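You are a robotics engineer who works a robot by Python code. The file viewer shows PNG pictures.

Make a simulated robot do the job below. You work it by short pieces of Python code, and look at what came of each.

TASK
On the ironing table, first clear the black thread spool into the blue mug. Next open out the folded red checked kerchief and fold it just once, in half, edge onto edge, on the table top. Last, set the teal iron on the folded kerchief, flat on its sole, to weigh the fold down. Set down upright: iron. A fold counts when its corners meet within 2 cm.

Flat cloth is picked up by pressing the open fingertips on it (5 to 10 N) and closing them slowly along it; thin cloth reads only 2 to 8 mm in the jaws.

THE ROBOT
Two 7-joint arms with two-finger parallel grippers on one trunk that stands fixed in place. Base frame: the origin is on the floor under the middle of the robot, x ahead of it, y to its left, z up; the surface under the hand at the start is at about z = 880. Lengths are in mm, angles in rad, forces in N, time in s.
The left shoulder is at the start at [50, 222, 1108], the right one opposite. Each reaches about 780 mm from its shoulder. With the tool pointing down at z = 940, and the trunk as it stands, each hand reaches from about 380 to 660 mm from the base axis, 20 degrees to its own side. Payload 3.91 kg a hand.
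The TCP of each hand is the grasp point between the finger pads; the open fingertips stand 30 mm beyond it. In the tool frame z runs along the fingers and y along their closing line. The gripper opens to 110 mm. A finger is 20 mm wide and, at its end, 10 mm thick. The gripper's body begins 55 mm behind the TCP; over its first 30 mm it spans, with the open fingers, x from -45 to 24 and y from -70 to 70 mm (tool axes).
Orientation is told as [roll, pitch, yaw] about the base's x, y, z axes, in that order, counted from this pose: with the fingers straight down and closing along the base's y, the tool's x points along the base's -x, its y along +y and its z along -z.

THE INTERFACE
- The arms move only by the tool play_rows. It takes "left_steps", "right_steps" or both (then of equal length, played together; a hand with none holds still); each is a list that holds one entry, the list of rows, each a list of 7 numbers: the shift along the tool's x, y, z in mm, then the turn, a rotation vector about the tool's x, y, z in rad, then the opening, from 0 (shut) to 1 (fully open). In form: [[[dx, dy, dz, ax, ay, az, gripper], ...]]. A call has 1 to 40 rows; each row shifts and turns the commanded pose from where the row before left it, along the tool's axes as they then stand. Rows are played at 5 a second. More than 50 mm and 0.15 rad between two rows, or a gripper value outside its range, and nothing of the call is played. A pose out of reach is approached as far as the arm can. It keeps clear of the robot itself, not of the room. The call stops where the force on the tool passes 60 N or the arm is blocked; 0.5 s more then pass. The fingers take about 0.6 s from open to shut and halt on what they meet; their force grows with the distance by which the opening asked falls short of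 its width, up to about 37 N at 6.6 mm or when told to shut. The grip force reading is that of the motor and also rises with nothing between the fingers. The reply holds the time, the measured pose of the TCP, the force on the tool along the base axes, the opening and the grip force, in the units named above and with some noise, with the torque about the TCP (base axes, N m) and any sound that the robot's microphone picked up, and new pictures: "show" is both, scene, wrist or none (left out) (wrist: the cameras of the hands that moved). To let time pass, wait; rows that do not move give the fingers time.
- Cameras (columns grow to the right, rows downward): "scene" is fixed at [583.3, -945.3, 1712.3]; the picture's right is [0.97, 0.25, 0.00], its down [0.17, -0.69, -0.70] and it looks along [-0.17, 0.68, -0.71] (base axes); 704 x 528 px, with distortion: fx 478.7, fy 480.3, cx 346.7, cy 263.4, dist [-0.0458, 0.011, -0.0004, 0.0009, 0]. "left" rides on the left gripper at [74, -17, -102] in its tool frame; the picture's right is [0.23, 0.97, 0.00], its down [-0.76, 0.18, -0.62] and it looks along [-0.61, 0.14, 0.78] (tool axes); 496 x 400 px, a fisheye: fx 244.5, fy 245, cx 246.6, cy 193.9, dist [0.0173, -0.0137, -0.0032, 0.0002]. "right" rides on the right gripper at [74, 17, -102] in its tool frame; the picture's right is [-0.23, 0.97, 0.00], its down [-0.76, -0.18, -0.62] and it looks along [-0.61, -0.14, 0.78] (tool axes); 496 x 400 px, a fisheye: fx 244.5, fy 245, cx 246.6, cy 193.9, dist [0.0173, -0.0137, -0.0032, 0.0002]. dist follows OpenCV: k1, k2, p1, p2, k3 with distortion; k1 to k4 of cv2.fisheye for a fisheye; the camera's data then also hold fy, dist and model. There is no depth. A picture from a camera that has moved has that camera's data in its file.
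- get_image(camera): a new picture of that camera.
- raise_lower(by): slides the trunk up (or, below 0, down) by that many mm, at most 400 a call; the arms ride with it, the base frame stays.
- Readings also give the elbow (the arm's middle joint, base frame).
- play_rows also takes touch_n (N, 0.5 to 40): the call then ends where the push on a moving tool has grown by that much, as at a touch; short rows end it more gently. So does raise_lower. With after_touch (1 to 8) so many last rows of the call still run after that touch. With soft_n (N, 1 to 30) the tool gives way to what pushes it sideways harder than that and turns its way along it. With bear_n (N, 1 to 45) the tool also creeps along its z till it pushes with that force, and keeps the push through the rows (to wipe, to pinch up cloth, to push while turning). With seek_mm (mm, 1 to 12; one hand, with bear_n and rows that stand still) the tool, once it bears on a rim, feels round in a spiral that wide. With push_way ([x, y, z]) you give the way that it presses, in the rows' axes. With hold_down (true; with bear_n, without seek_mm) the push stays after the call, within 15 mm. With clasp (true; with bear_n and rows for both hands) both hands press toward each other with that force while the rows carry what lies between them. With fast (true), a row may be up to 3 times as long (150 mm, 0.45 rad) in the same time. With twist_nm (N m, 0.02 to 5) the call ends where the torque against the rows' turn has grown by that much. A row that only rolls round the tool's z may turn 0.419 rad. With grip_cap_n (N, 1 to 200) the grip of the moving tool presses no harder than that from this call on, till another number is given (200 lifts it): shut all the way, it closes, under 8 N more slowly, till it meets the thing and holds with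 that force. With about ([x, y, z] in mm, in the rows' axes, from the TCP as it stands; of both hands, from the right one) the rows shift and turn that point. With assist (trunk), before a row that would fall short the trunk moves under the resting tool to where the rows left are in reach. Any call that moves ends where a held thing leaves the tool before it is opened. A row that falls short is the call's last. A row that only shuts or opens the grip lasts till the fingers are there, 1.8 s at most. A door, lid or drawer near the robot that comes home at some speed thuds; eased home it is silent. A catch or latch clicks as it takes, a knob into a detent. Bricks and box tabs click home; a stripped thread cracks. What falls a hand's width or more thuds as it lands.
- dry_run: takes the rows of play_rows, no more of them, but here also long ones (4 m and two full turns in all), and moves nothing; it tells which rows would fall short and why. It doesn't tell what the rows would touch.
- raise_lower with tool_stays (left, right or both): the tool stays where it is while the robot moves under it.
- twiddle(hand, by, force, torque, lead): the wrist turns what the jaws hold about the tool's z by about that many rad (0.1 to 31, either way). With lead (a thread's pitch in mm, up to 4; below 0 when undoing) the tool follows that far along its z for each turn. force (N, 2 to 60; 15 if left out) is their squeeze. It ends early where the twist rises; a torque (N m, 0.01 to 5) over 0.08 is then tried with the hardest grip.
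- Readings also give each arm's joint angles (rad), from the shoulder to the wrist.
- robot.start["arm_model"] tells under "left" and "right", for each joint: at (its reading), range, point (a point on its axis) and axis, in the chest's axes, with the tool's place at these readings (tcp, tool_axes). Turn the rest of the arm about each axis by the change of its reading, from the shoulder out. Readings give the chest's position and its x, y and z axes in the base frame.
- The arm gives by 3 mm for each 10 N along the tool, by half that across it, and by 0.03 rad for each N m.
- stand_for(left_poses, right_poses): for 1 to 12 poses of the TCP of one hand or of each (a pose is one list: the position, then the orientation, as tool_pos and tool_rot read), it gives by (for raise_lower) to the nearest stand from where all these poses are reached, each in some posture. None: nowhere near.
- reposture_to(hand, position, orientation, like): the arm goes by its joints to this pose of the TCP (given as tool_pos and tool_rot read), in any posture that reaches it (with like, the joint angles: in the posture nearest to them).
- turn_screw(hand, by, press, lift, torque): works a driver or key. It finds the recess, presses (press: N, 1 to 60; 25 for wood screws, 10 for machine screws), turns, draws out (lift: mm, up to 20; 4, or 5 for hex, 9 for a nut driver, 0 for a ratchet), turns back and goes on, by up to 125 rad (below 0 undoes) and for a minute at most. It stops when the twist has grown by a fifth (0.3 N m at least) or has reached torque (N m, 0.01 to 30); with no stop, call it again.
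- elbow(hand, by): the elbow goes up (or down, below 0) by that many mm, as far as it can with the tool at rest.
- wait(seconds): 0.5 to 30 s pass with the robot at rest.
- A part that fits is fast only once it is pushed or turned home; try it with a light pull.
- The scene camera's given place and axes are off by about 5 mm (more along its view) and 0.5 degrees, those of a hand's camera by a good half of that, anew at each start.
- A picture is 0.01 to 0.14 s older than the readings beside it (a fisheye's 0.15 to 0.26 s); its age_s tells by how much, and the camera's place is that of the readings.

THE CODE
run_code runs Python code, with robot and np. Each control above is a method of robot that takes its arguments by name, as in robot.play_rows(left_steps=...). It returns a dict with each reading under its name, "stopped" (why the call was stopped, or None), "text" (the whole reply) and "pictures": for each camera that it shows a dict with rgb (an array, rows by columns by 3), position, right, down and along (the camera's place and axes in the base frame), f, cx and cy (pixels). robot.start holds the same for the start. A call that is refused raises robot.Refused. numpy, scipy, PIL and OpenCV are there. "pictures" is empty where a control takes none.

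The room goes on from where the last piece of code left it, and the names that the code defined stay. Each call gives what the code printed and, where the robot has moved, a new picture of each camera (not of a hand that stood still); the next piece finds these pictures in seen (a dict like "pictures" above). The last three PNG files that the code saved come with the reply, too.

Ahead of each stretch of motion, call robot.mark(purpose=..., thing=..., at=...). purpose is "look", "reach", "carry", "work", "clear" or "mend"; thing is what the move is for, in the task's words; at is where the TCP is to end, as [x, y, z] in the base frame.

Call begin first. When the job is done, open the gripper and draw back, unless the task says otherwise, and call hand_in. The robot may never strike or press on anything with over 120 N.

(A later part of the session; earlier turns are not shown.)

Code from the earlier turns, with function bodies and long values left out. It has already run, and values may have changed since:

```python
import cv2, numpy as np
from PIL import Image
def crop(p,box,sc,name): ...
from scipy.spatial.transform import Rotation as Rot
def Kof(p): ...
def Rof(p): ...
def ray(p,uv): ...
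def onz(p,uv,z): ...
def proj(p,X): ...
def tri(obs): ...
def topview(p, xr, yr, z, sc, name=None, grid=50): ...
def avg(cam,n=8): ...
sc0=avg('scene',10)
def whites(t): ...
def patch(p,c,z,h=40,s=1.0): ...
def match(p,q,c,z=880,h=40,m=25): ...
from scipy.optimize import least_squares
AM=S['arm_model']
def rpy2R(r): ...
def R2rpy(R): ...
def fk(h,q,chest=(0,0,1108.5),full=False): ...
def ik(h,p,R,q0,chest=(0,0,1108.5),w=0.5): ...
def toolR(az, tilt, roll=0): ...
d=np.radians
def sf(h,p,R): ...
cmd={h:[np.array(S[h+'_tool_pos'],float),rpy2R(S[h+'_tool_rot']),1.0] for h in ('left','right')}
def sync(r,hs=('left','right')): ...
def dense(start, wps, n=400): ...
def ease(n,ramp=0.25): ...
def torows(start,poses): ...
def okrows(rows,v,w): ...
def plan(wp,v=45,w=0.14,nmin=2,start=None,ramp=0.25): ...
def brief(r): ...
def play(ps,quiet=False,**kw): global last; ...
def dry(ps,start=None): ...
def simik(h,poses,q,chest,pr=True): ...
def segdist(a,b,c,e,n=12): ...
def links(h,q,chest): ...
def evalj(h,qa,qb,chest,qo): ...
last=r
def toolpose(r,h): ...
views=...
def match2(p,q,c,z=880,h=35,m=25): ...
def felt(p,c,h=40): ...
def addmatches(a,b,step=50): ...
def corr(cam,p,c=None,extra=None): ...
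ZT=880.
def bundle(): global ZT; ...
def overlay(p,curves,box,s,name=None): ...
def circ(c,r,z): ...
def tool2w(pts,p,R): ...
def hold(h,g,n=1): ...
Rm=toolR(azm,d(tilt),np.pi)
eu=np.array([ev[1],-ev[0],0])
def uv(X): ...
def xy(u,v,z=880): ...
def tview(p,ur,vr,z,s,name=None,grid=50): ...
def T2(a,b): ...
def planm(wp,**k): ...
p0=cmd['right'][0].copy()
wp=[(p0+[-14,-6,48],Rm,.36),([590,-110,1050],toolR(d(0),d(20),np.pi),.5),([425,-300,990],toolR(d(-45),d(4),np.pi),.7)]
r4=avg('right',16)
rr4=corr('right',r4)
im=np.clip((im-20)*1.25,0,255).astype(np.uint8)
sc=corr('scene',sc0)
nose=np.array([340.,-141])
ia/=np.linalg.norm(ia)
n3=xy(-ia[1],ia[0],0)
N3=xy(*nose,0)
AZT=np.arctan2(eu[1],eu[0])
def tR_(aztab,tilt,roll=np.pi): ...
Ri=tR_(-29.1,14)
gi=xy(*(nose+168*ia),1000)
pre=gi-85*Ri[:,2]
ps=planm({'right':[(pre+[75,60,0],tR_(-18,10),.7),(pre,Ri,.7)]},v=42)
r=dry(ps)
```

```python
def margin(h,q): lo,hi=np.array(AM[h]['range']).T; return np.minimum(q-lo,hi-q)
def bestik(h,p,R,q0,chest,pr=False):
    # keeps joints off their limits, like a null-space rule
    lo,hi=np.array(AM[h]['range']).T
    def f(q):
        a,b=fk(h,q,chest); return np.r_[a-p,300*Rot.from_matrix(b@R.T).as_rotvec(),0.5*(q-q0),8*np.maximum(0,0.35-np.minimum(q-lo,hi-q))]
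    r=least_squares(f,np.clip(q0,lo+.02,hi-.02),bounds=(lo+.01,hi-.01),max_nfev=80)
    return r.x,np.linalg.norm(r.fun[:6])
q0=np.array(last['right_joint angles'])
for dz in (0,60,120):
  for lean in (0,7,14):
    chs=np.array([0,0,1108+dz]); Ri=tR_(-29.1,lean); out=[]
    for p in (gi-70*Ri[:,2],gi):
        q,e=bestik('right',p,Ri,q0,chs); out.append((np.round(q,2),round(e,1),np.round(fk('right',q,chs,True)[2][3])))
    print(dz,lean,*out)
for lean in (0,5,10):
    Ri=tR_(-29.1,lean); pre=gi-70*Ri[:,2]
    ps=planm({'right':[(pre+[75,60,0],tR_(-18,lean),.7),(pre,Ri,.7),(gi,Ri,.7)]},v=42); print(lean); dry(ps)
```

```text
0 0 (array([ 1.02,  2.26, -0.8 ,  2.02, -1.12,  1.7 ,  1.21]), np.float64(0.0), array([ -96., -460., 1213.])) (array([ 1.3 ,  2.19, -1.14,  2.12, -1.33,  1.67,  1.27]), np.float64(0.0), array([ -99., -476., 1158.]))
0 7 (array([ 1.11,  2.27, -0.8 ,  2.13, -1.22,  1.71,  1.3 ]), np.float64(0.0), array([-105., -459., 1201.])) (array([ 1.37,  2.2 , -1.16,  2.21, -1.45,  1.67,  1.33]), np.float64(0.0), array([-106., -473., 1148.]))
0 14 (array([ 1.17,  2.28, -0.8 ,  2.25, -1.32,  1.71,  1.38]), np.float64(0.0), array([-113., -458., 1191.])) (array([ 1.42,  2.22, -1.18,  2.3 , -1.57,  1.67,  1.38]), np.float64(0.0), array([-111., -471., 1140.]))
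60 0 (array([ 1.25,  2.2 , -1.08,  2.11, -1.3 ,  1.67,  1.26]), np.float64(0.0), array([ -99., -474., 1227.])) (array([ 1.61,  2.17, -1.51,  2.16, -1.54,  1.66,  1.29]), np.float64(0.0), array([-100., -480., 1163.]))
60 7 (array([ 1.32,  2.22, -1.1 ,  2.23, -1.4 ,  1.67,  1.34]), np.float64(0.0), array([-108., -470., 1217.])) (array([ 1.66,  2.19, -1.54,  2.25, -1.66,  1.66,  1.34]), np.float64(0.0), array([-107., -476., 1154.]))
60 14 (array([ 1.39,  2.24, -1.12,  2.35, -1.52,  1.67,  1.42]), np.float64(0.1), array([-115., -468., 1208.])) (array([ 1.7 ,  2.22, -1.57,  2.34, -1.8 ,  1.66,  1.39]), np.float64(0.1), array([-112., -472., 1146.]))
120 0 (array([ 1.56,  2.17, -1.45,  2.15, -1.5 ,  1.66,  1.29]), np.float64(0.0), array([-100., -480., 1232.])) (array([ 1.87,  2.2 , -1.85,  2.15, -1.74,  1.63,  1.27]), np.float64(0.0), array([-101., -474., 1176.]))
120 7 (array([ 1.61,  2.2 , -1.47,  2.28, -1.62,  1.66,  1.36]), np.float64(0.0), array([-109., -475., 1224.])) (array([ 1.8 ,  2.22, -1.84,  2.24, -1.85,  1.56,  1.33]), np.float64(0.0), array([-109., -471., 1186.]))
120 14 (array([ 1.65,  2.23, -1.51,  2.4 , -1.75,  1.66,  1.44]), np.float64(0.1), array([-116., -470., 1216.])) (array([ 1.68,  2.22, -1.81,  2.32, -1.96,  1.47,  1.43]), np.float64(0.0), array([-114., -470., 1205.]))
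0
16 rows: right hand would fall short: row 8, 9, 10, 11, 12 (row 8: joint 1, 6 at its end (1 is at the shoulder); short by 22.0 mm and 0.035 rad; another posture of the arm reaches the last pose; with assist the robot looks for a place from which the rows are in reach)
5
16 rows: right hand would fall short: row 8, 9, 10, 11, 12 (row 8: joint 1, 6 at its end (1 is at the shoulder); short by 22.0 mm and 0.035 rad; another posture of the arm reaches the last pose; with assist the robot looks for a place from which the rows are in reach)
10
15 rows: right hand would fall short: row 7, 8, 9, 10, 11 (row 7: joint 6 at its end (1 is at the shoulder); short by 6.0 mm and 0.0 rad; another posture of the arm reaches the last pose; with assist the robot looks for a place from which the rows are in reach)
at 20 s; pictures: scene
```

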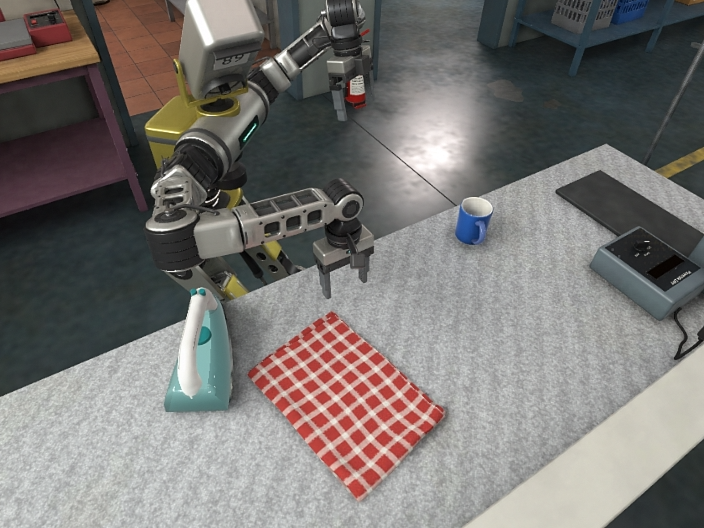

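```python
IRON=(xy(*(nose+100*ia),1003),xy(*(nose+235*ia),1000))
ch=np.array(last['chest position']); ql=np.array(last['left_joint angles'])
def jpath(h,qa,qb,chest,n=11):
    for s in np.linspace(0,1,n):
        L,p,R=links(h,qa+s*(qb-qa),chest); tips=[p+R@[0,y,30] for y in (-48,48)]
        print(round(s,1),'tcp',np.round(p),'elb',np.round(L[0][1]),'lean %.0f'%np.degrees(np.arccos(-R[2,2])),'arm-iron %.0f'%min(segdist(*l,*IRON) for l in L[:2]),'tip-iron %.0f'%min(segdist(t,t,*IRON) for t in tips))
Ri=tR_(-29.1,12); gi=xy(*(nose+170*ia),1003); pre=gi-95*Ri[:,2]
qb,e=bestik('right',pre,Ri,q0,ch); print(np.round(qb,2),e)
jpath('right',q0,qb,ch)
```

```text
[ 1.08  2.3  -0.67  2.17 -1.21  1.74  1.33] 0.023743503854911516
0.0 tcp [ 426. -300.  991.] elb [ 191. -471. 1195.] lean 4 arm-iron 172 tip-iron 250
0.1 tcp [ 410. -307.  985.] elb [ 171. -489. 1166.] lean 4 arm-iron 151 tip-iron 236
0.2 tcp [ 394. -322.  983.] elb [ 145. -503. 1142.] lean 9 arm-iron 138 tip-iron 217
0.3 tcp [ 375. -343.  983.] elb [ 113. -514. 1124.] lean 12 arm-iron 132 tip-iron 193
0.4 tcp [ 353. -368.  986.] elb [  77. -519. 1113.] lean 14 arm-iron 131 tip-iron 165
0.5 tcp [ 327. -396.  993.] elb [  40. -520. 1111.] lean 15 arm-iron 140 tip-iron 133
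0.6 tcp [ 298. -423. 1003.] elb [   2. -516. 1116.] lean 13 arm-iron 156 tip-iron 96
0.7 tcp [ 268. -447. 1019.] elb [ -33. -508. 1130.] lean 11 arm-iron 180 tip-iron 55
0.8 tcp [ 236. -466. 1040.] elb [ -65. -494. 1152.] lean 8 arm-iron 208 tip-iron 15
0.9 tcp [ 207. -479. 1066.] elb [ -91. -475. 1179.] lean 7 arm-iron 239 tip-iron 37
1.0 tcp [ 181. -485. 1096.] elb [-109. -452. 1211.] lean 12 arm-iron 257 tip-iron 81
at 20 s; pictures: none, as the robot has not moved
```

```python
ps=planm({'right':[([335,-385,1090],tR_(-15,8),.65)]},v=42)
r=dry(ps)
if 'every row' in r['text']:
    play(ps)
    q0=np.array(last['right_joint angles']); ch=np.array(last['chest position'])
    qb,e=bestik('right',pre,Ri,q0,ch); print(np.round(qb,2),e)
    jpath('right',q0,qb,ch)
```

```text
5 rows: every row is in reach
t=21.3 stopped=None
 left pos [352.2, 88.6, 1184.8] rot [-0.005, -0.21, -0.35] F [-0.6, 0.6, 0.0] w 110.2 gf 0.0 elbow [260.2, 365.8, 1266.7] q [ 2.19  0.56 -1.38  1.82 -1.08  1.79 -2.12]
 right pos [334.9, -386.1, 1088.4] rot [-0.002, 0.134, 2.091] F [0.5, -0.2, -0.2] w 71.8 gf 0.0 elbow [99.5, -511.9, 1161.8] q [ 2.49  1.38 -1.98  2.   -1.34  1.97  1.66] chest [0.7, -0.1, 1107.5]
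[ 1.08  2.3  -0.67  2.17 -1.21  1.74  1.33] 0.023232438890914277
0.0 tcp [ 335. -385. 1089.] elb [ 102. -511. 1162.] lean 8 arm-iron 165 tip-iron 141
0.1 tcp [ 328. -389. 1070.] elb [  89. -517. 1138.] lean 4 arm-iron 155 tip-iron 127
0.2 tcp [ 317. -396. 1055.] elb [  70. -520. 1118.] lean 5 arm-iron 152 tip-iron 112
0.3 tcp [ 303. -407. 1044.] elb [  46. -521. 1105.] lean 8 arm-iron 154 tip-iron 94
0.4 tcp [ 286. -420. 1036.] elb [  19. -519. 1098.] lean 9 arm-iron 158 tip-iron 75
0.5 tcp [ 267. -435. 1033.] elb [ -10. -514. 1099.] lean 10 arm-iron 169 tip-iron 53
0.6 tcp [ 246. -450. 1036.] elb [ -38. -507. 1108.] lean 9 arm-iron 184 tip-iron 29
0.7 tcp [ 226. -463. 1043.] elb [ -63. -497. 1125.] lean 8 arm-iron 203 tip-iron 9
0.8 tcp [ 207. -474. 1056.] elb [ -85. -485. 1148.] lean 6 arm-iron 225 tip-iron 26
0.9 tcp [ 192. -482. 1074.] elb [-100. -470. 1177.] lean 7 arm-iron 248 tip-iron 53
1.0 tcp [ 181. -485. 1096.] elb [-109. -452. 1211.] lean 12 arm-iron 257 tip-iron 81
at 21 s; pictures: scene, right
```

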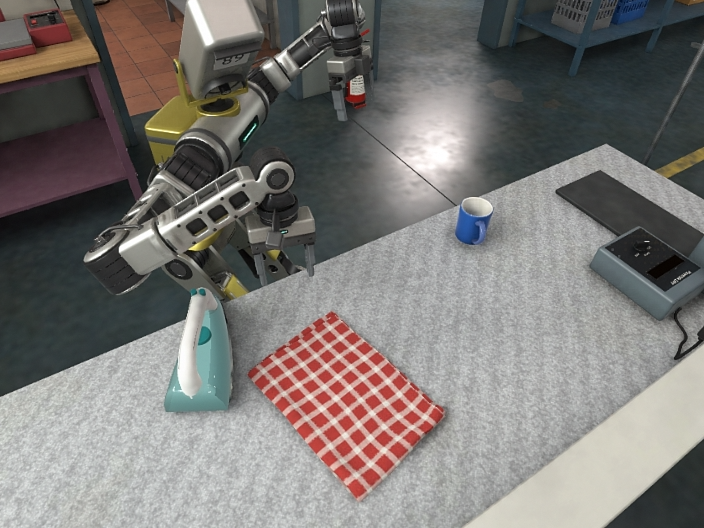

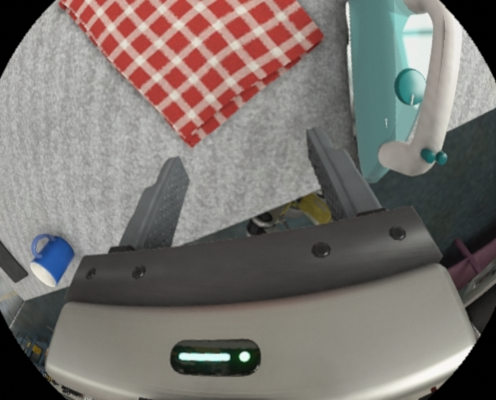

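```python
r5=avg('right',6); views['r5']=('right',r5,toolpose(last,'right')); rr5=corr('right',r5)
# side profile of the iron in its own plane
s_=3; Sg,Zg=np.meshgrid(np.arange(-10,290,1/s_),np.arange(1050,870,-1/s_))
X=N3+Sg.ravel()[:,None]*xy(*ia,0)+Zg.ravel()[:,None]*np.array([0,0,1.])
m=proj(rr5,X).reshape(*Sg.shape,2).astype(np.float32); im=cv2.remap(r5['rgb'],m[...,0],m[...,1],cv2.INTER_CUBIC)
for s0 in range(0,290,20): cv2.line(im,((s0+10)*s_,0),((s0+10)*s_,8),(255,255,0),1); cv2.putText(im,str(s0),((s0+10)*s_,20),0,.4,(255,255,0),1)
for z0 in range(880,1050,20): cv2.line(im,(0,(1050-z0)*s_),(900,(1050-z0)*s_),(0,0,255),1); cv2.putText(im,str(z0),(0,(1050-z0)*s_),0,.4,(255,255,0),1)
Image.fromarray(im).save('a.png')
r=robot.raise_lower(by=100); last=r; brief(r); sync(r)
pre=gi-100*Ri[:,2]
ps=planm({'right':[(pre+[40,28,25],tR_(-25,11),.65),(pre,Ri,.65),(gi,Ri,.65)]},v=30); dry(ps)
q0=np.array(last['right_joint angles']); ch=np.array(last['chest position'])
qb,e=bestik('right',pre,Ri,q0,ch); print(np.round(qb,2),e)
jpath('right',q0,qb,ch)
```

```text
t=23.0 stopped=None
 left pos [353.1, 87.5, 1283.3] rot [-0.005, -0.21, -0.35] F [0.3, -0.3, -1.1] w 110.2 gf 0.0 elbow [258.3, 365.7, 1364.4] q [ 2.2   0.57 -1.39  1.82 -1.08  1.79 -2.12]
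 right pos [335.0, -385.8, 1187.4] rot [0.0, 0.134, 2.091] F [0.5, -0.2, 0.2] w 71.8 gf 0.0 elbow [100.2, -509.5, 1264.9] q [ 2.53  1.38 -2.02  2.   -1.34  1.96  1.65] chest [-0.7, 0.4, 1207.3]
15 rows: right hand would fall short: row 4, 5, 6, 7, 8, 9, 10 (row 4: joint 1, 6 at its end (1 is at the shoulder); short by 21.0 mm and 0.035 rad; another posture of the arm reaches the last pose; with assist the robot looks for a place from which the rows are in reach)
[ 1.4   2.23 -1.15  2.33 -1.51  1.67  1.42] 0.05082650729175906
0.0 tcp [ 334. -385. 1188.] elb [ 100. -510. 1264.] lean 8 arm-iron 258 tip-iron 202
0.1 tcp [ 328. -388. 1166.] elb [  89. -516. 1241.] lean 5 arm-iron 246 tip-iron 180
0.2 tcp [ 320. -394. 1146.] elb [  73. -519. 1221.] lean 4 arm-iron 237 tip-iron 159
0.3 tcp [ 309. -402. 1129.] elb [  53. -520. 1205.] lean 5 arm-iron 234 tip-iron 137
0.4 tcp [ 295. -411. 1114.] elb [  30. -519. 1194.] lean 6 arm-iron 236 tip-iron 115
0.5 tcp [ 279. -422. 1103.] elb [   5. -516. 1188.] lean 6 arm-iron 238 tip-iron 94
0.6 tcp [ 262. -434. 1094.] elb [ -22. -511. 1188.] lean 6 arm-iron 242 tip-iron 74
0.7 tcp [ 242. -447. 1090.] elb [ -48. -504. 1194.] lean 6 arm-iron 249 tip-iron 58
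0.8 tcp [ 222. -460. 1089.] elb [ -73. -494. 1205.] lean 6 arm-iron 259 tip-iron 54
0.9 tcp [ 201. -472. 1093.] elb [ -95. -482. 1222.] lean 8 arm-iron 269 tip-iron 64
1.0 tcp [ 181. -484. 1101.] elb [-114. -469. 1244.] lean 12 arm-iron 281 tip-iron 85
at 23 s; pictures: scene, right, left, a.png
```

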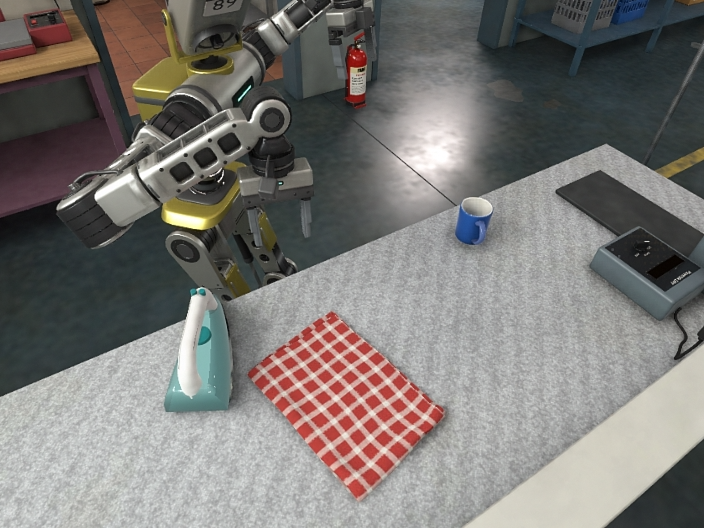

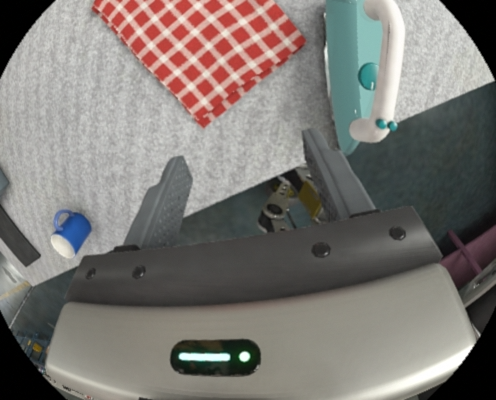

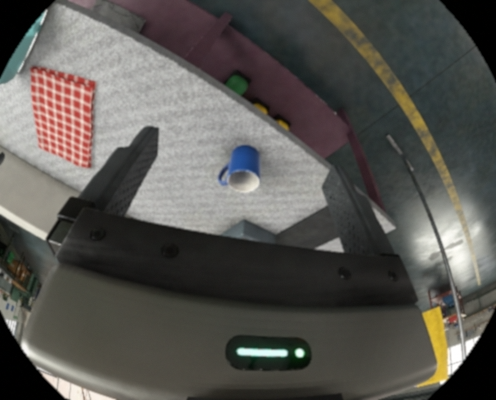

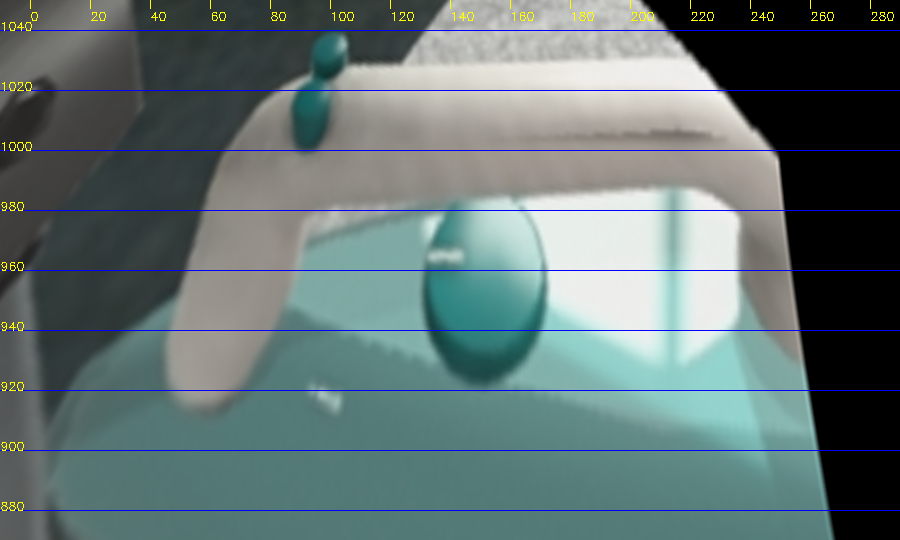

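```python
gi=xy(*(nose+172*ia),1008); pre=gi-110*Ri[:,2]
qb,e=bestik('right',pre,Ri,q0,ch)
r=robot.reposture_to(hand='right',position=list(map(float,pre)),orientation=list(map(float,R2rpy(Ri))),like=list(map(float,qb))); last=r; brief(r); sync(r)
r6=avg('right',6); views['r6']=('right',r6,toolpose(last,'right')); rr6=corr('right',r6)
overlay(rr6,[np.array([xy(*(nose+100*ia),1007),xy(*(nose+235*ia),1007)]),gi[None]],(100,0,420,260),3,'a.png')
tview(rr6,(200,1100),(-1200,200),ZT,0.9,'b.png',100)
```

```text
t=25.9 stopped=None
 left pos [351.5, 87.0, 1281.9] rot [-0.005, -0.21, -0.35] F [-0.8, 0.0, -0.6] w 110.2 gf 0.1 elbow [260.0, 367.8, 1363.2] q [ 2.2   0.56 -1.39  1.82 -1.08  1.79 -2.12]
 right pos [182.6, -483.6, 1115.9] rot [-0.003, 0.208, 1.85] F [-0.3, -0.1, 0.4] w 71.8 gf 0.0 elbow [-116.5, -465.2, 1251.7] q [ 1.36  2.23 -1.07  2.32 -1.45  1.69  1.4 ] chest [-0.9, 0.5, 1207.0]
at 26 s; pictures: scene, right, a.png, b.png
```

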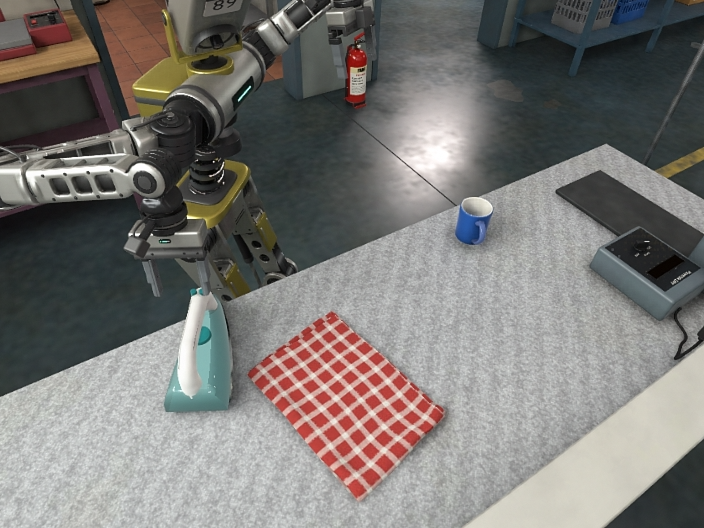

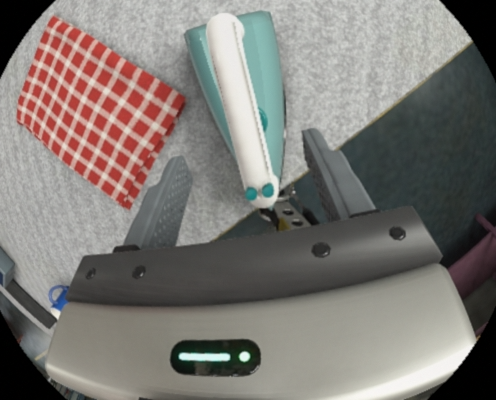

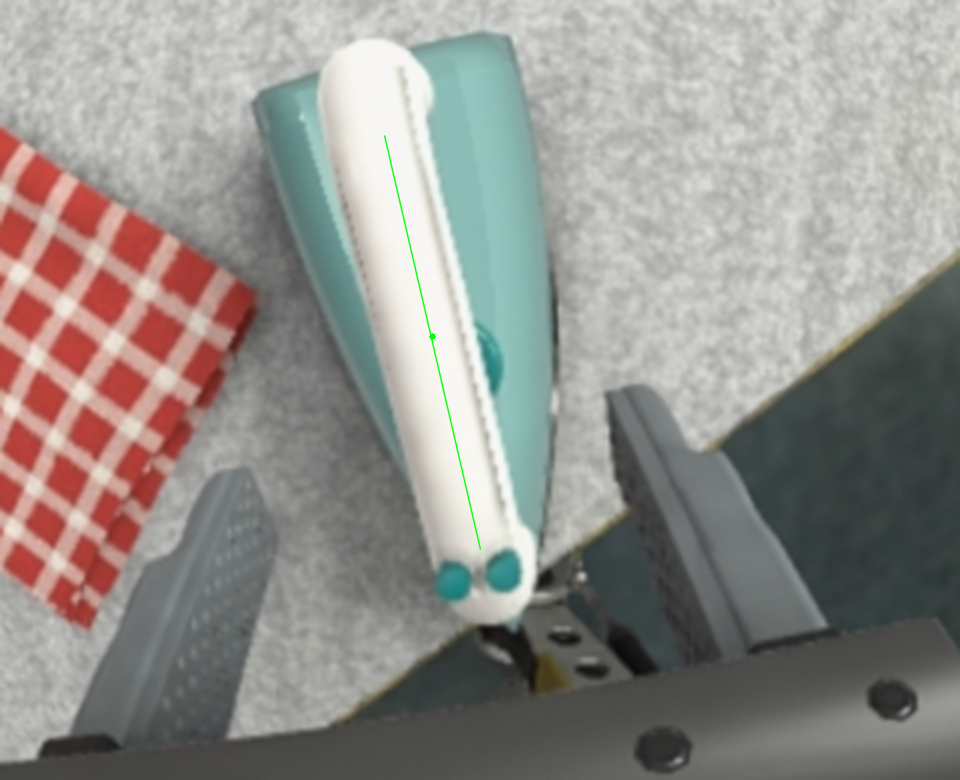

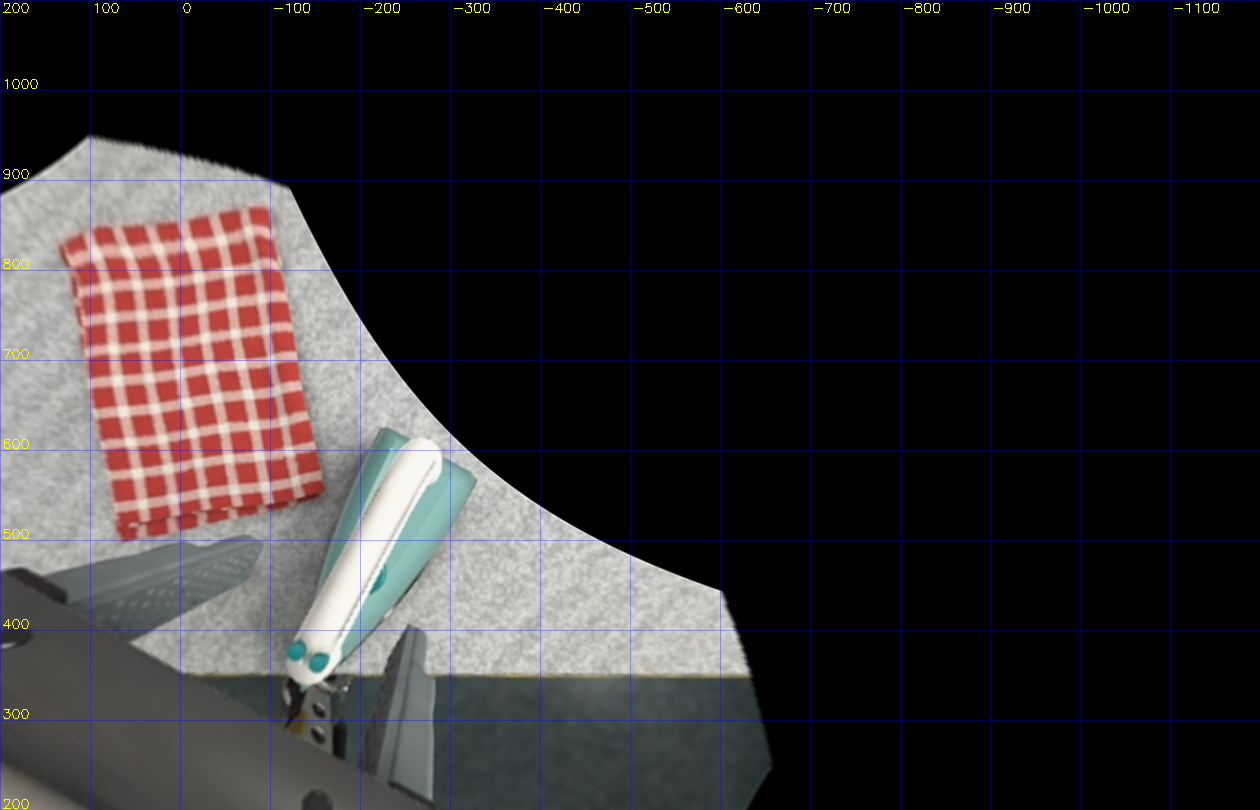

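```python
gi=gi+1.5*n3
ps=planm({'right':[(gi,Ri,.6)]},v=28)
r=dry(ps)
if 'every row' in r['text']:
    robot.mark(purpose='reach',thing='teal iron',at=list(map(float,gi)))
    play(ps,quiet=True)
    r=play(hold('right',0.0,1),grip_cap_n=200)
```

```text
5 rows: every row is in reach
t=28.1 stopped=None
 left pos [351.6, 87.1, 1281.9] rot [-0.005, -0.21, -0.35] F [0.4, 0.1, 0.0] w 110.2 gf 0.0 elbow [260.3, 365.9, 1365.7] q [ 2.2   0.57 -1.39  1.82 -1.08  1.79 -2.12]
 right pos [187.3, -506.1, 1006.9] rot [0.0, 0.212, 1.842] F [1.3, 0.5, 0.6] w 29.4 gf 37.1 elbow [-106.2, -475.3, 1251.6] q [ 1.31  2.21 -1.5   2.3  -1.76  1.33  1.44] chest [-0.3, 0.0, 1209.0]
at 28 s; pictures: scene, right
```

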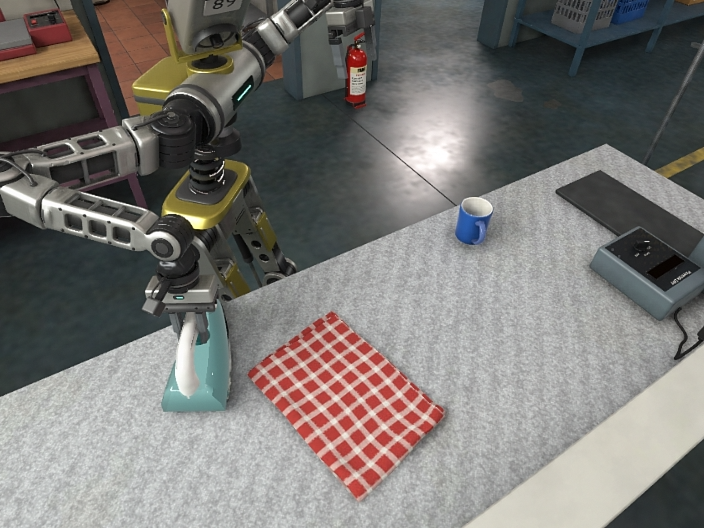

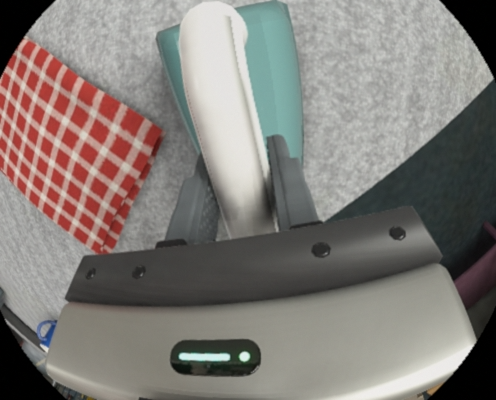

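```python
sync(last); p0=cmd['right'][0].copy(); Rg=cmd['right'][1].copy()
def Rz(a): return Rot.from_euler('z',a).as_matrix()
Rp=Rz(d(-18))@Rg; pp=xy(485,-645,p0[2])
wp=[(p0+[0,0,30],Rg,0),(xy(492,-330,p0[2]+48),Rz(d(-4))@Rg,0),(xy(488,-590,p0[2]+45),Rz(d(-16))@Rg,0),(pp+[0,0,25],Rp,0)]
ps=planm({'right':wp},v=30,ramp=.35)
r=dry(ps)
if 'every row' in r['text']:
    robot.mark(purpose='carry',thing='teal iron',at=list(map(float,pp)))
    r=play(ps); print(r['right_ft_torque'])
```

```text
27 rows: every row is in reach
t=30.8 stopped=stopped in row 12 (right hand): the held thing left the tool; the commanded pose is now the measured one
 left pos [353.0, 87.8, 1284.3] rot [-0.005, -0.21, -0.35] F [0.9, -0.2, -0.7] w 110.2 gf 0.0 elbow [258.5, 366.4, 1362.1] q [ 2.2   0.56 -1.39  1.81 -1.08  1.79 -2.12]
 right pos [113.6, -586.1, 1055.9] rot [0.005, 0.204, 1.775] F [0.2, -0.4, 0.1] w 0.0 gf 28.4 elbow [-157.7, -429.9, 1257.6] q [ 1.35  2.44 -1.4   2.07 -1.59  1.4   1.03] chest [0.7, -0.4, 1207.0]
[0.0, 0.04, -0.01]
at 31 s; pictures: scene, right
```

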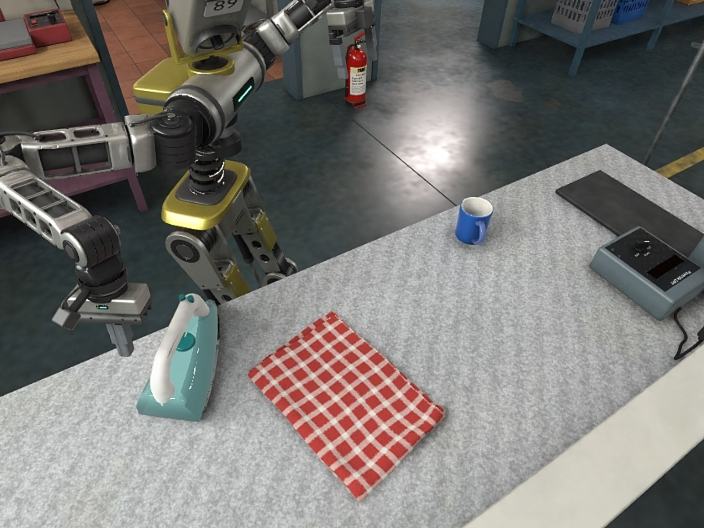

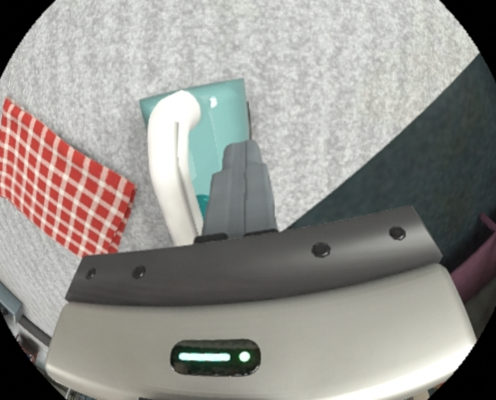

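```python
print(last['text'])
sc7=corr('scene',avg('scene',6)); r7=avg('right',6); rr7=corr('right',r7)
crop(sc7,(110,270,260,440),6,'a.png'); crop(r7,(110,50,300,260),5,'b.png')
for p_ in ps['right'][:13]: print(np.round(uv(p_[0])),round(p_[0][2]-p0[2],1))
```

```text
time: 30.8
left_tool_pos: [353.0, 87.8, 1284.3]
left_tool_rot: [-0.005, -0.21, -0.35]
left_wrist_force: [0.9, -0.2, -0.7]
left_ft_torque: [0.02, -0.02, 0.01]
left_width: 110.2
left_grip_force: 0.0
left_joint angles: [2.204, 0.564, -1.388, 1.813, -1.077, 1.791, -2.124]
left_elbow: [258.5, 366.4, 1362.1]
right_tool_pos: [113.6, -586.1, 1055.9]
right_tool_rot: [0.005, 0.204, 1.775]
right_wrist_force: [0.2, -0.4, 0.1]
right_ft_torque: [0.0, 0.04, -0.01]
right_width: 0.0
right_grip_force: 28.4
right_joint angles: [1.347, 2.435, -1.401, 2.073, -1.59, 1.405, 1.035]
right_elbow: [-157.7, -429.9, 1257.6]
right joints allow a turn about the tool's z of: [1.92, -4.014]
trunk travel left (down, up): [-448.0, 34.0]
chest position: [0.7, -0.4, 1207.0]
chest axes: [[1.0, -0.0001, -0.0006], [0.0001, 1.0, -0.0001], [0.0006, 0.0001, 1.0]]
stopped in row 12 (right hand): the held thing left the tool; the commanded pose is now the measured one
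[ 490. -225.] 2.8
[ 490. -225.] 9.7
[ 490. -225.] 19.7
[ 490. -225.] 28.9
[ 491. -227.] 33.5
[ 491. -237.] 37.8
[ 491. -254.] 41.9
[ 491. -279.] 45.2
[ 492. -309.] 47.4
[ 492. -335.] 48.0
[ 492. -360.] 48.0
[ 492. -384.] 47.9
[ 492. -409.] 47.8
at 31 s; pictures: a.png, b.png
```

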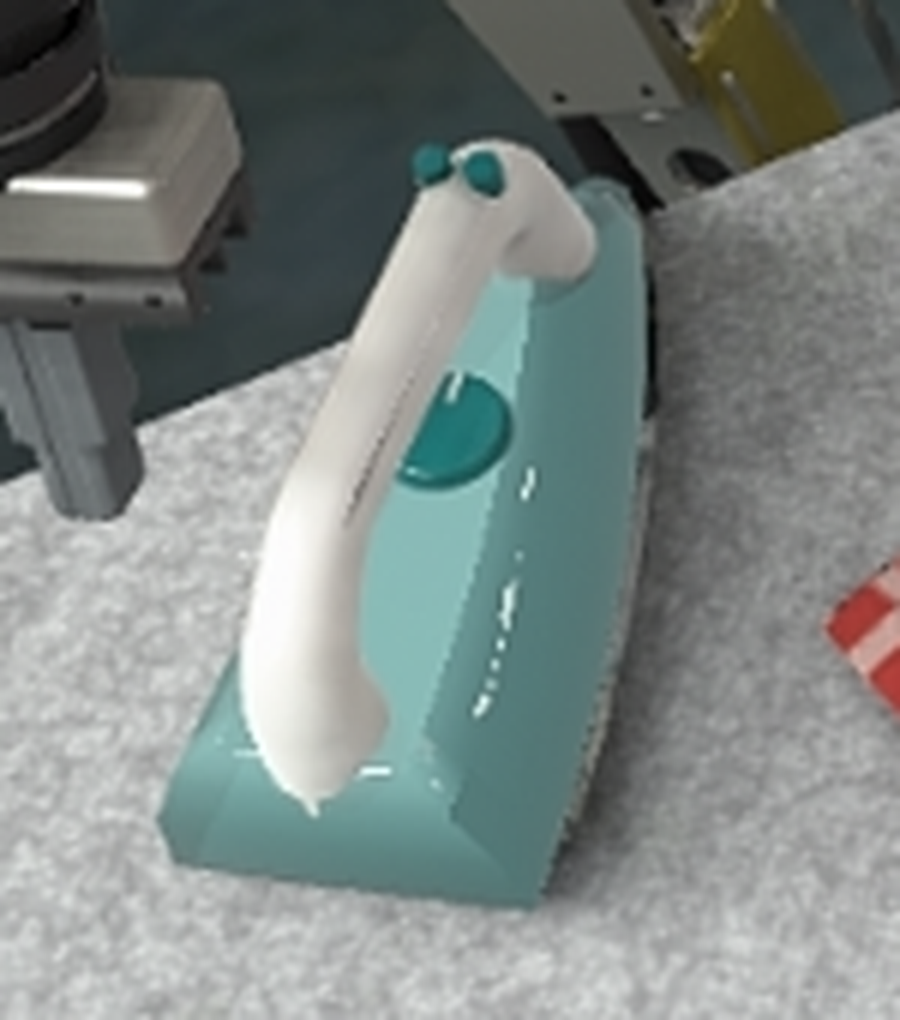

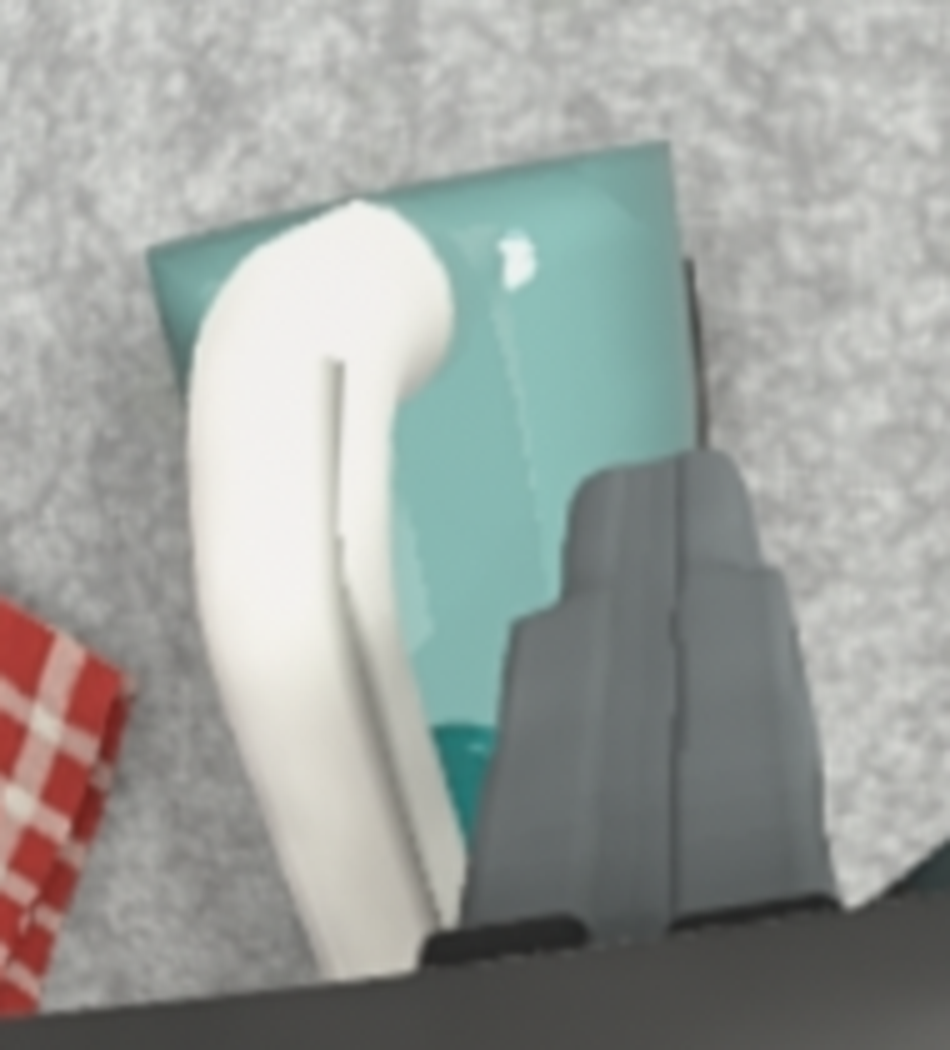

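```python
def sp(cam,a,b,z,o=(110,270),s=6): return uv(onz(cam,(o[0]+a/s-.5,o[1]+b/s-.5),z))
bt=[sp(sc7,430,160,1023.3),sp(sc7,482,170,1023.3)]; hl=[sp(sc7,175,860,888),sp(sc7,540,905,888)]
hl2=[sp(rr7,148,250,888,(110,50),5),sp(rr7,668,142,888,(110,50),5)]
print(np.round(bt,1),np.round(hl,1),np.round(hl2,1))
bc=np.mean(bt,0); hc=np.mean(hl,0); ia=(hc-bc)/np.linalg.norm(hc-bc); nose=bc-96.5*ia
print(np.degrees(np.arctan2(ia[1],ia[0])),nose,np.linalg.norm(hc-nose),nose+172*ia)
n3=xy(-ia[1],ia[0],0)
overlay(rr7,[np.array([xy(*(nose+100*ia),1007),xy(*(nose+235*ia),1007)])],(110,50,300,260),4,'a.png')
```

```text
[[ 422.4 -217.7]
 [ 434.7 -204.8]] [[ 528.8 -366.9]
 [ 600.3 -274.1]] [[ 616.1 -265. ]
 [ 537.2 -366.2]]
-38.7661534684617 [ 353.27637539 -150.8217931 ] 270.97133155716244 [ 487.38614877 -258.51844433]
at 31 s; pictures: a.png
```

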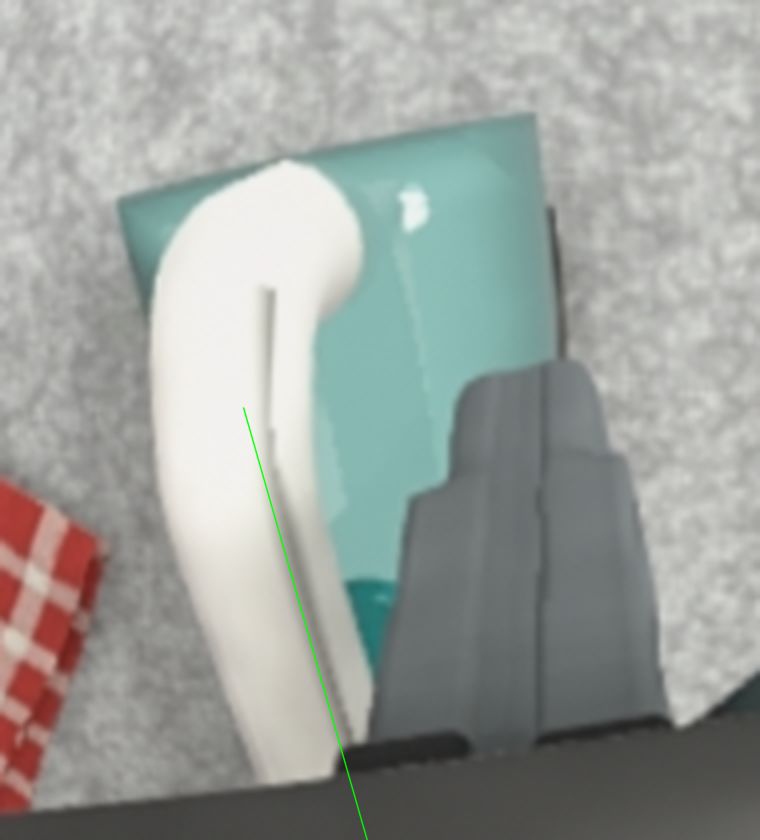

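```python
def ironR(axis_deg,roll_deg,lean_deg=0):
    # camera toward the heel; roll>0: wrist on the iron's left (fingers point to its right)
    a=xy(np.cos(d(axis_deg)),np.sin(d(axis_deg)),0)
    return Rot.from_rotvec(-a*d(roll_deg)).as_matrix()@tR_(axis_deg,lean_deg)
iaz=np.degrees(np.arctan2(ia[1],ia[0]))
Hh=xy(*(nose+170*ia),1007)
for roll in (15,22):
    Ri=ironR(iaz,roll); print(np.round(uv(Ri[:,2]),2))
    gi=Hh+8*Ri[:,2]
    Rp=ironR(22,roll); pp=xy(510,-640,1007)+8*Rp[:,2]
    sync(last); p0=cmd['right'][0]
    wp=[(p0+[8,8,25],ironR(iaz,roll*.3,8),.3),(gi-72*Ri[:,2],Ri,.62),(gi,Ri,.6),(xy(520,-420,gi[2]),ironR(-15,roll),0),(pp,Rp,0)]
    ps=planm({'right':wp},v=35); dry(ps)
```

```text
[-0.16 -0.2 ]
28 rows: every row is in reach
[-0.23 -0.29]
27 rows: every row is in reach
at 31 s; pictures: scene
```

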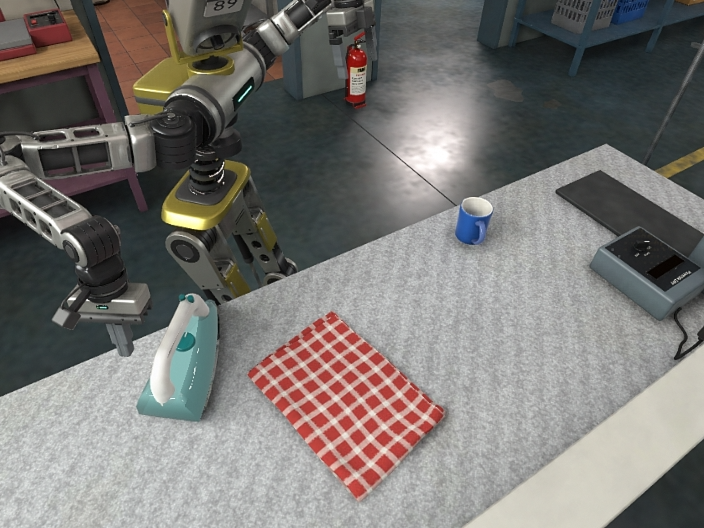

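```python
roll=20; Ri=ironR(iaz,roll); gi=Hh+2*Ri[:,2]
wp=[(p0+[14,14,34],ironR(iaz,roll*.3,8),.3),(gi-92*Ri[:,2],Ri,.53),(gi-45*Ri[:,2],Ri,.53),(gi,Ri,.53)]
ps=planm({'right':wp},v=32)
for p_,R_,g_ in ps['right']:
    tips=[p_+R_@[0,s*(g_*55+5),30] for s in (-1,1)]
    print([(round(float((t-Hh)@n3)),round(t[2])) for t in tips],round(g_,2))
r=dry(ps)
```

```text
[(-46, 1032), (-60, 1032)] 0.04
[(-38, 1045), (-62, 1046)] 0.13
[(-25, 1057), (-63, 1061)] 0.26
[(-7, 1057), (-54, 1065)] 0.35
[(20, 1056), (-34, 1068)] 0.41
[(44, 1054), (-15, 1072)] 0.48
[(52, 1051), (-12, 1074)] 0.53
[(44, 1029), (-20, 1053)] 0.53
[(35, 1003), (-29, 1026)] 0.53
[(28, 983), (-36, 1007)] 0.53
[(23, 971), (-41, 994)] 0.53
[(21, 965), (-43, 989)] 0.53
12 rows: every row is in reach
at 31 s; pictures: scene
```

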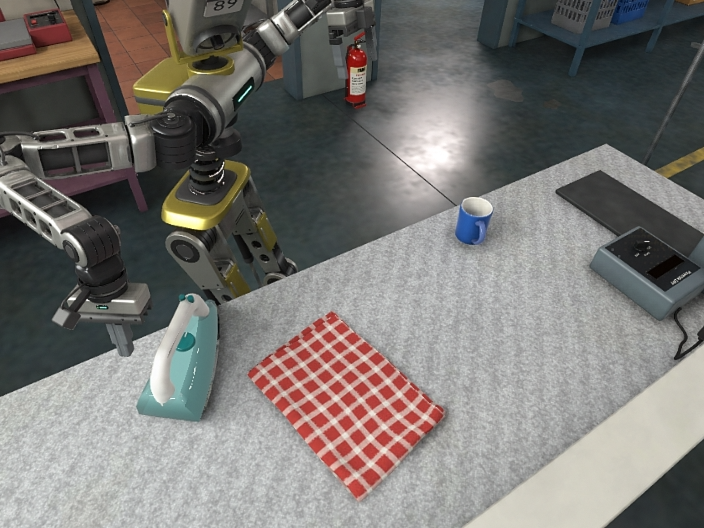

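```python
robot.mark(purpose='mend',thing='teal iron',at=list(map(float,gi)))
play(ps,quiet=True)
r=play(hold('right',0.0,2),grip_cap_n=200); print(r.get('right_mean force'))
ia_=seen_a=avg('right',3)
p0=cmd['right'][0].copy(); Rg=cmd['right'][1].copy()
if 25<r['right_width']<36:
    r=play({'right':[(p0+[0,0,k],Rg,0) for k in (3,6,8,8,8)]}); print(r.get('right_mean force'),r['right_ft_torque'])
    ib_=avg('right',3)
    Image.fromarray(np.hstack([ia_['rgb'],ib_['rgb']])).resize((1488,600),Image.LANCZOS).save('a.png')
```

```text
t=34.4 stopped=None
 left pos [352.3, 88.8, 1283.9] rot [-0.005, -0.21, -0.35] F [-0.1, 0.7, 0.7] w 110.2 gf 0.0 elbow [255.1, 365.0, 1365.9] q [ 2.21  0.56 -1.39  1.81 -1.08  1.79 -2.13]
 right pos [161.3, -527.4, 1005.0] rot [0.353, 0.004, 1.677] F [3.0, 0.9, 0.6] w 29.6 gf 36.5 elbow [-34.6, -492.0, 1297.7] q [ 0.8   2.08 -1.18  2.02 -1.43  1.49  1.45] chest [0.1, 1.1, 1205.7]
[1.63, 0.38, 0.09]
t=35.5 stopped=None
 left pos [351.9, 86.8, 1284.2] rot [-0.005, -0.21, -0.35] F [0.5, -0.3, -0.1] w 110.2 gf 0.0 elbow [255.1, 365.0, 1365.9] q [ 2.21  0.56 -1.39  1.81 -1.08  1.79 -2.13]
 right pos [158.7, -526.7, 1010.7] rot [0.349, 0.012, 1.68] F [-0.2, -0.6, -12.9] w 29.6 gf 37.3 elbow [-38.9, -489.1, 1306.5] q [ 0.8   2.09 -1.18  2.03 -1.42  1.49  1.45] chest [0.8, -1.8, 1205.3]
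[-0.09, 0.25, -12.21] [-0.25, 0.0, -0.01]
at 36 s; pictures: scene, right, a.png
```

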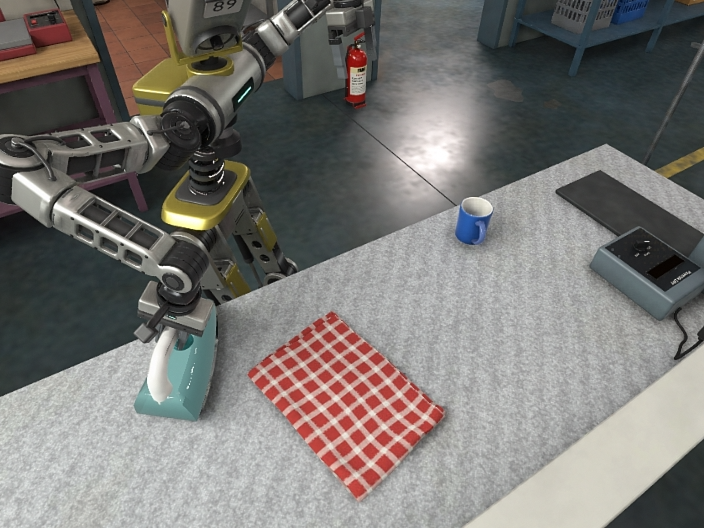

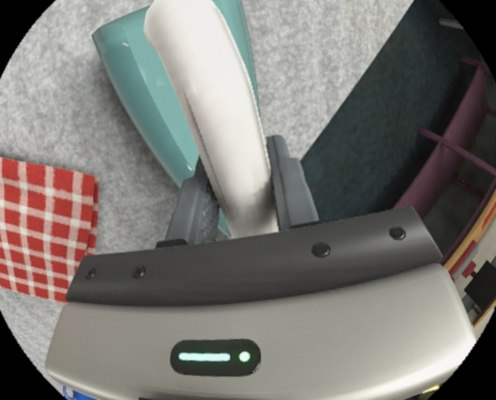

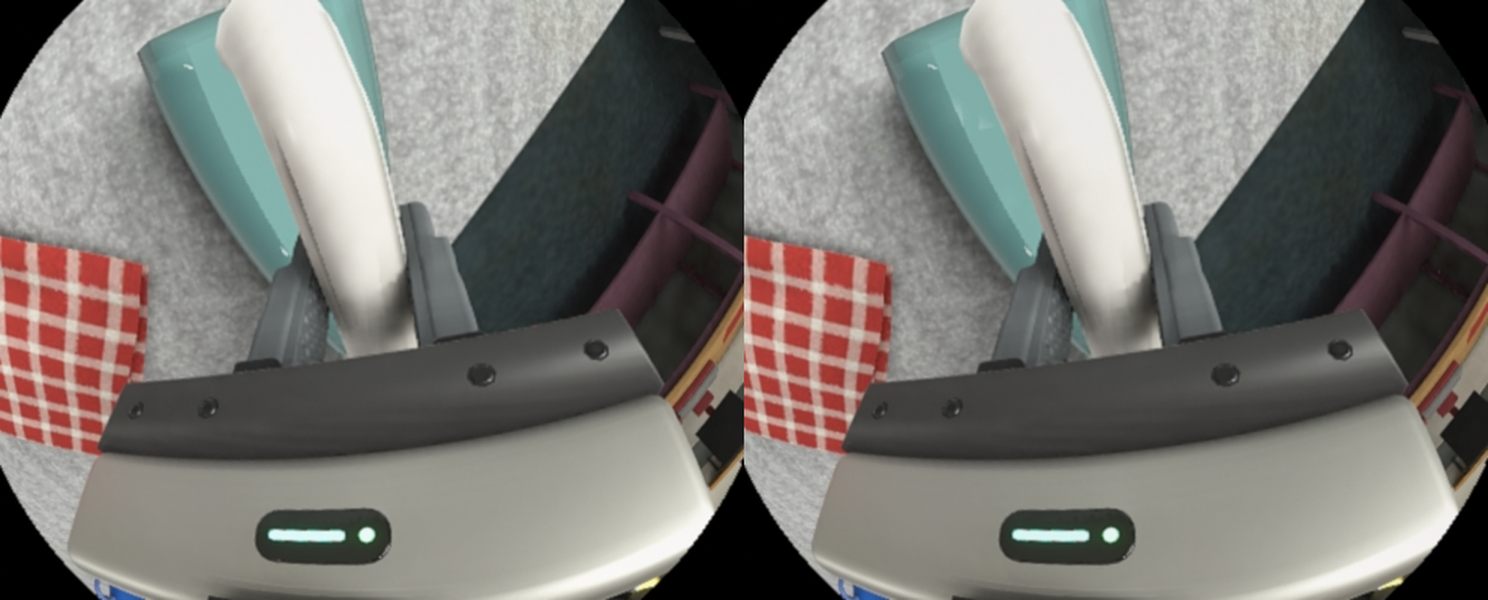

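```python
a=ia_['rgb'].astype(np.float32).mean(2); b=ib_['rgb'].astype(np.float32).mean(2)
for nm,(x0,y0,x1,y1) in dict(heelcorner=(85,15,135,70),handle=(135,5,175,60)).items():
    print(nm,cv2.phaseCorrelate(a[y0:y1,x0:x1],b[y0:y1,x0:x1]))
tview(corr('right',ib_),(200,1000),(-1300,0),ZT,0.9,'a.png',100)
```

```text
heelcorner ((0.13353362487367804, 0.052786484036094095), 0.9053109486897787)
handle ((-0.08801653481122784, 0.21576150437027763), 0.968024799823761)
at 36 s; pictures: a.png
```

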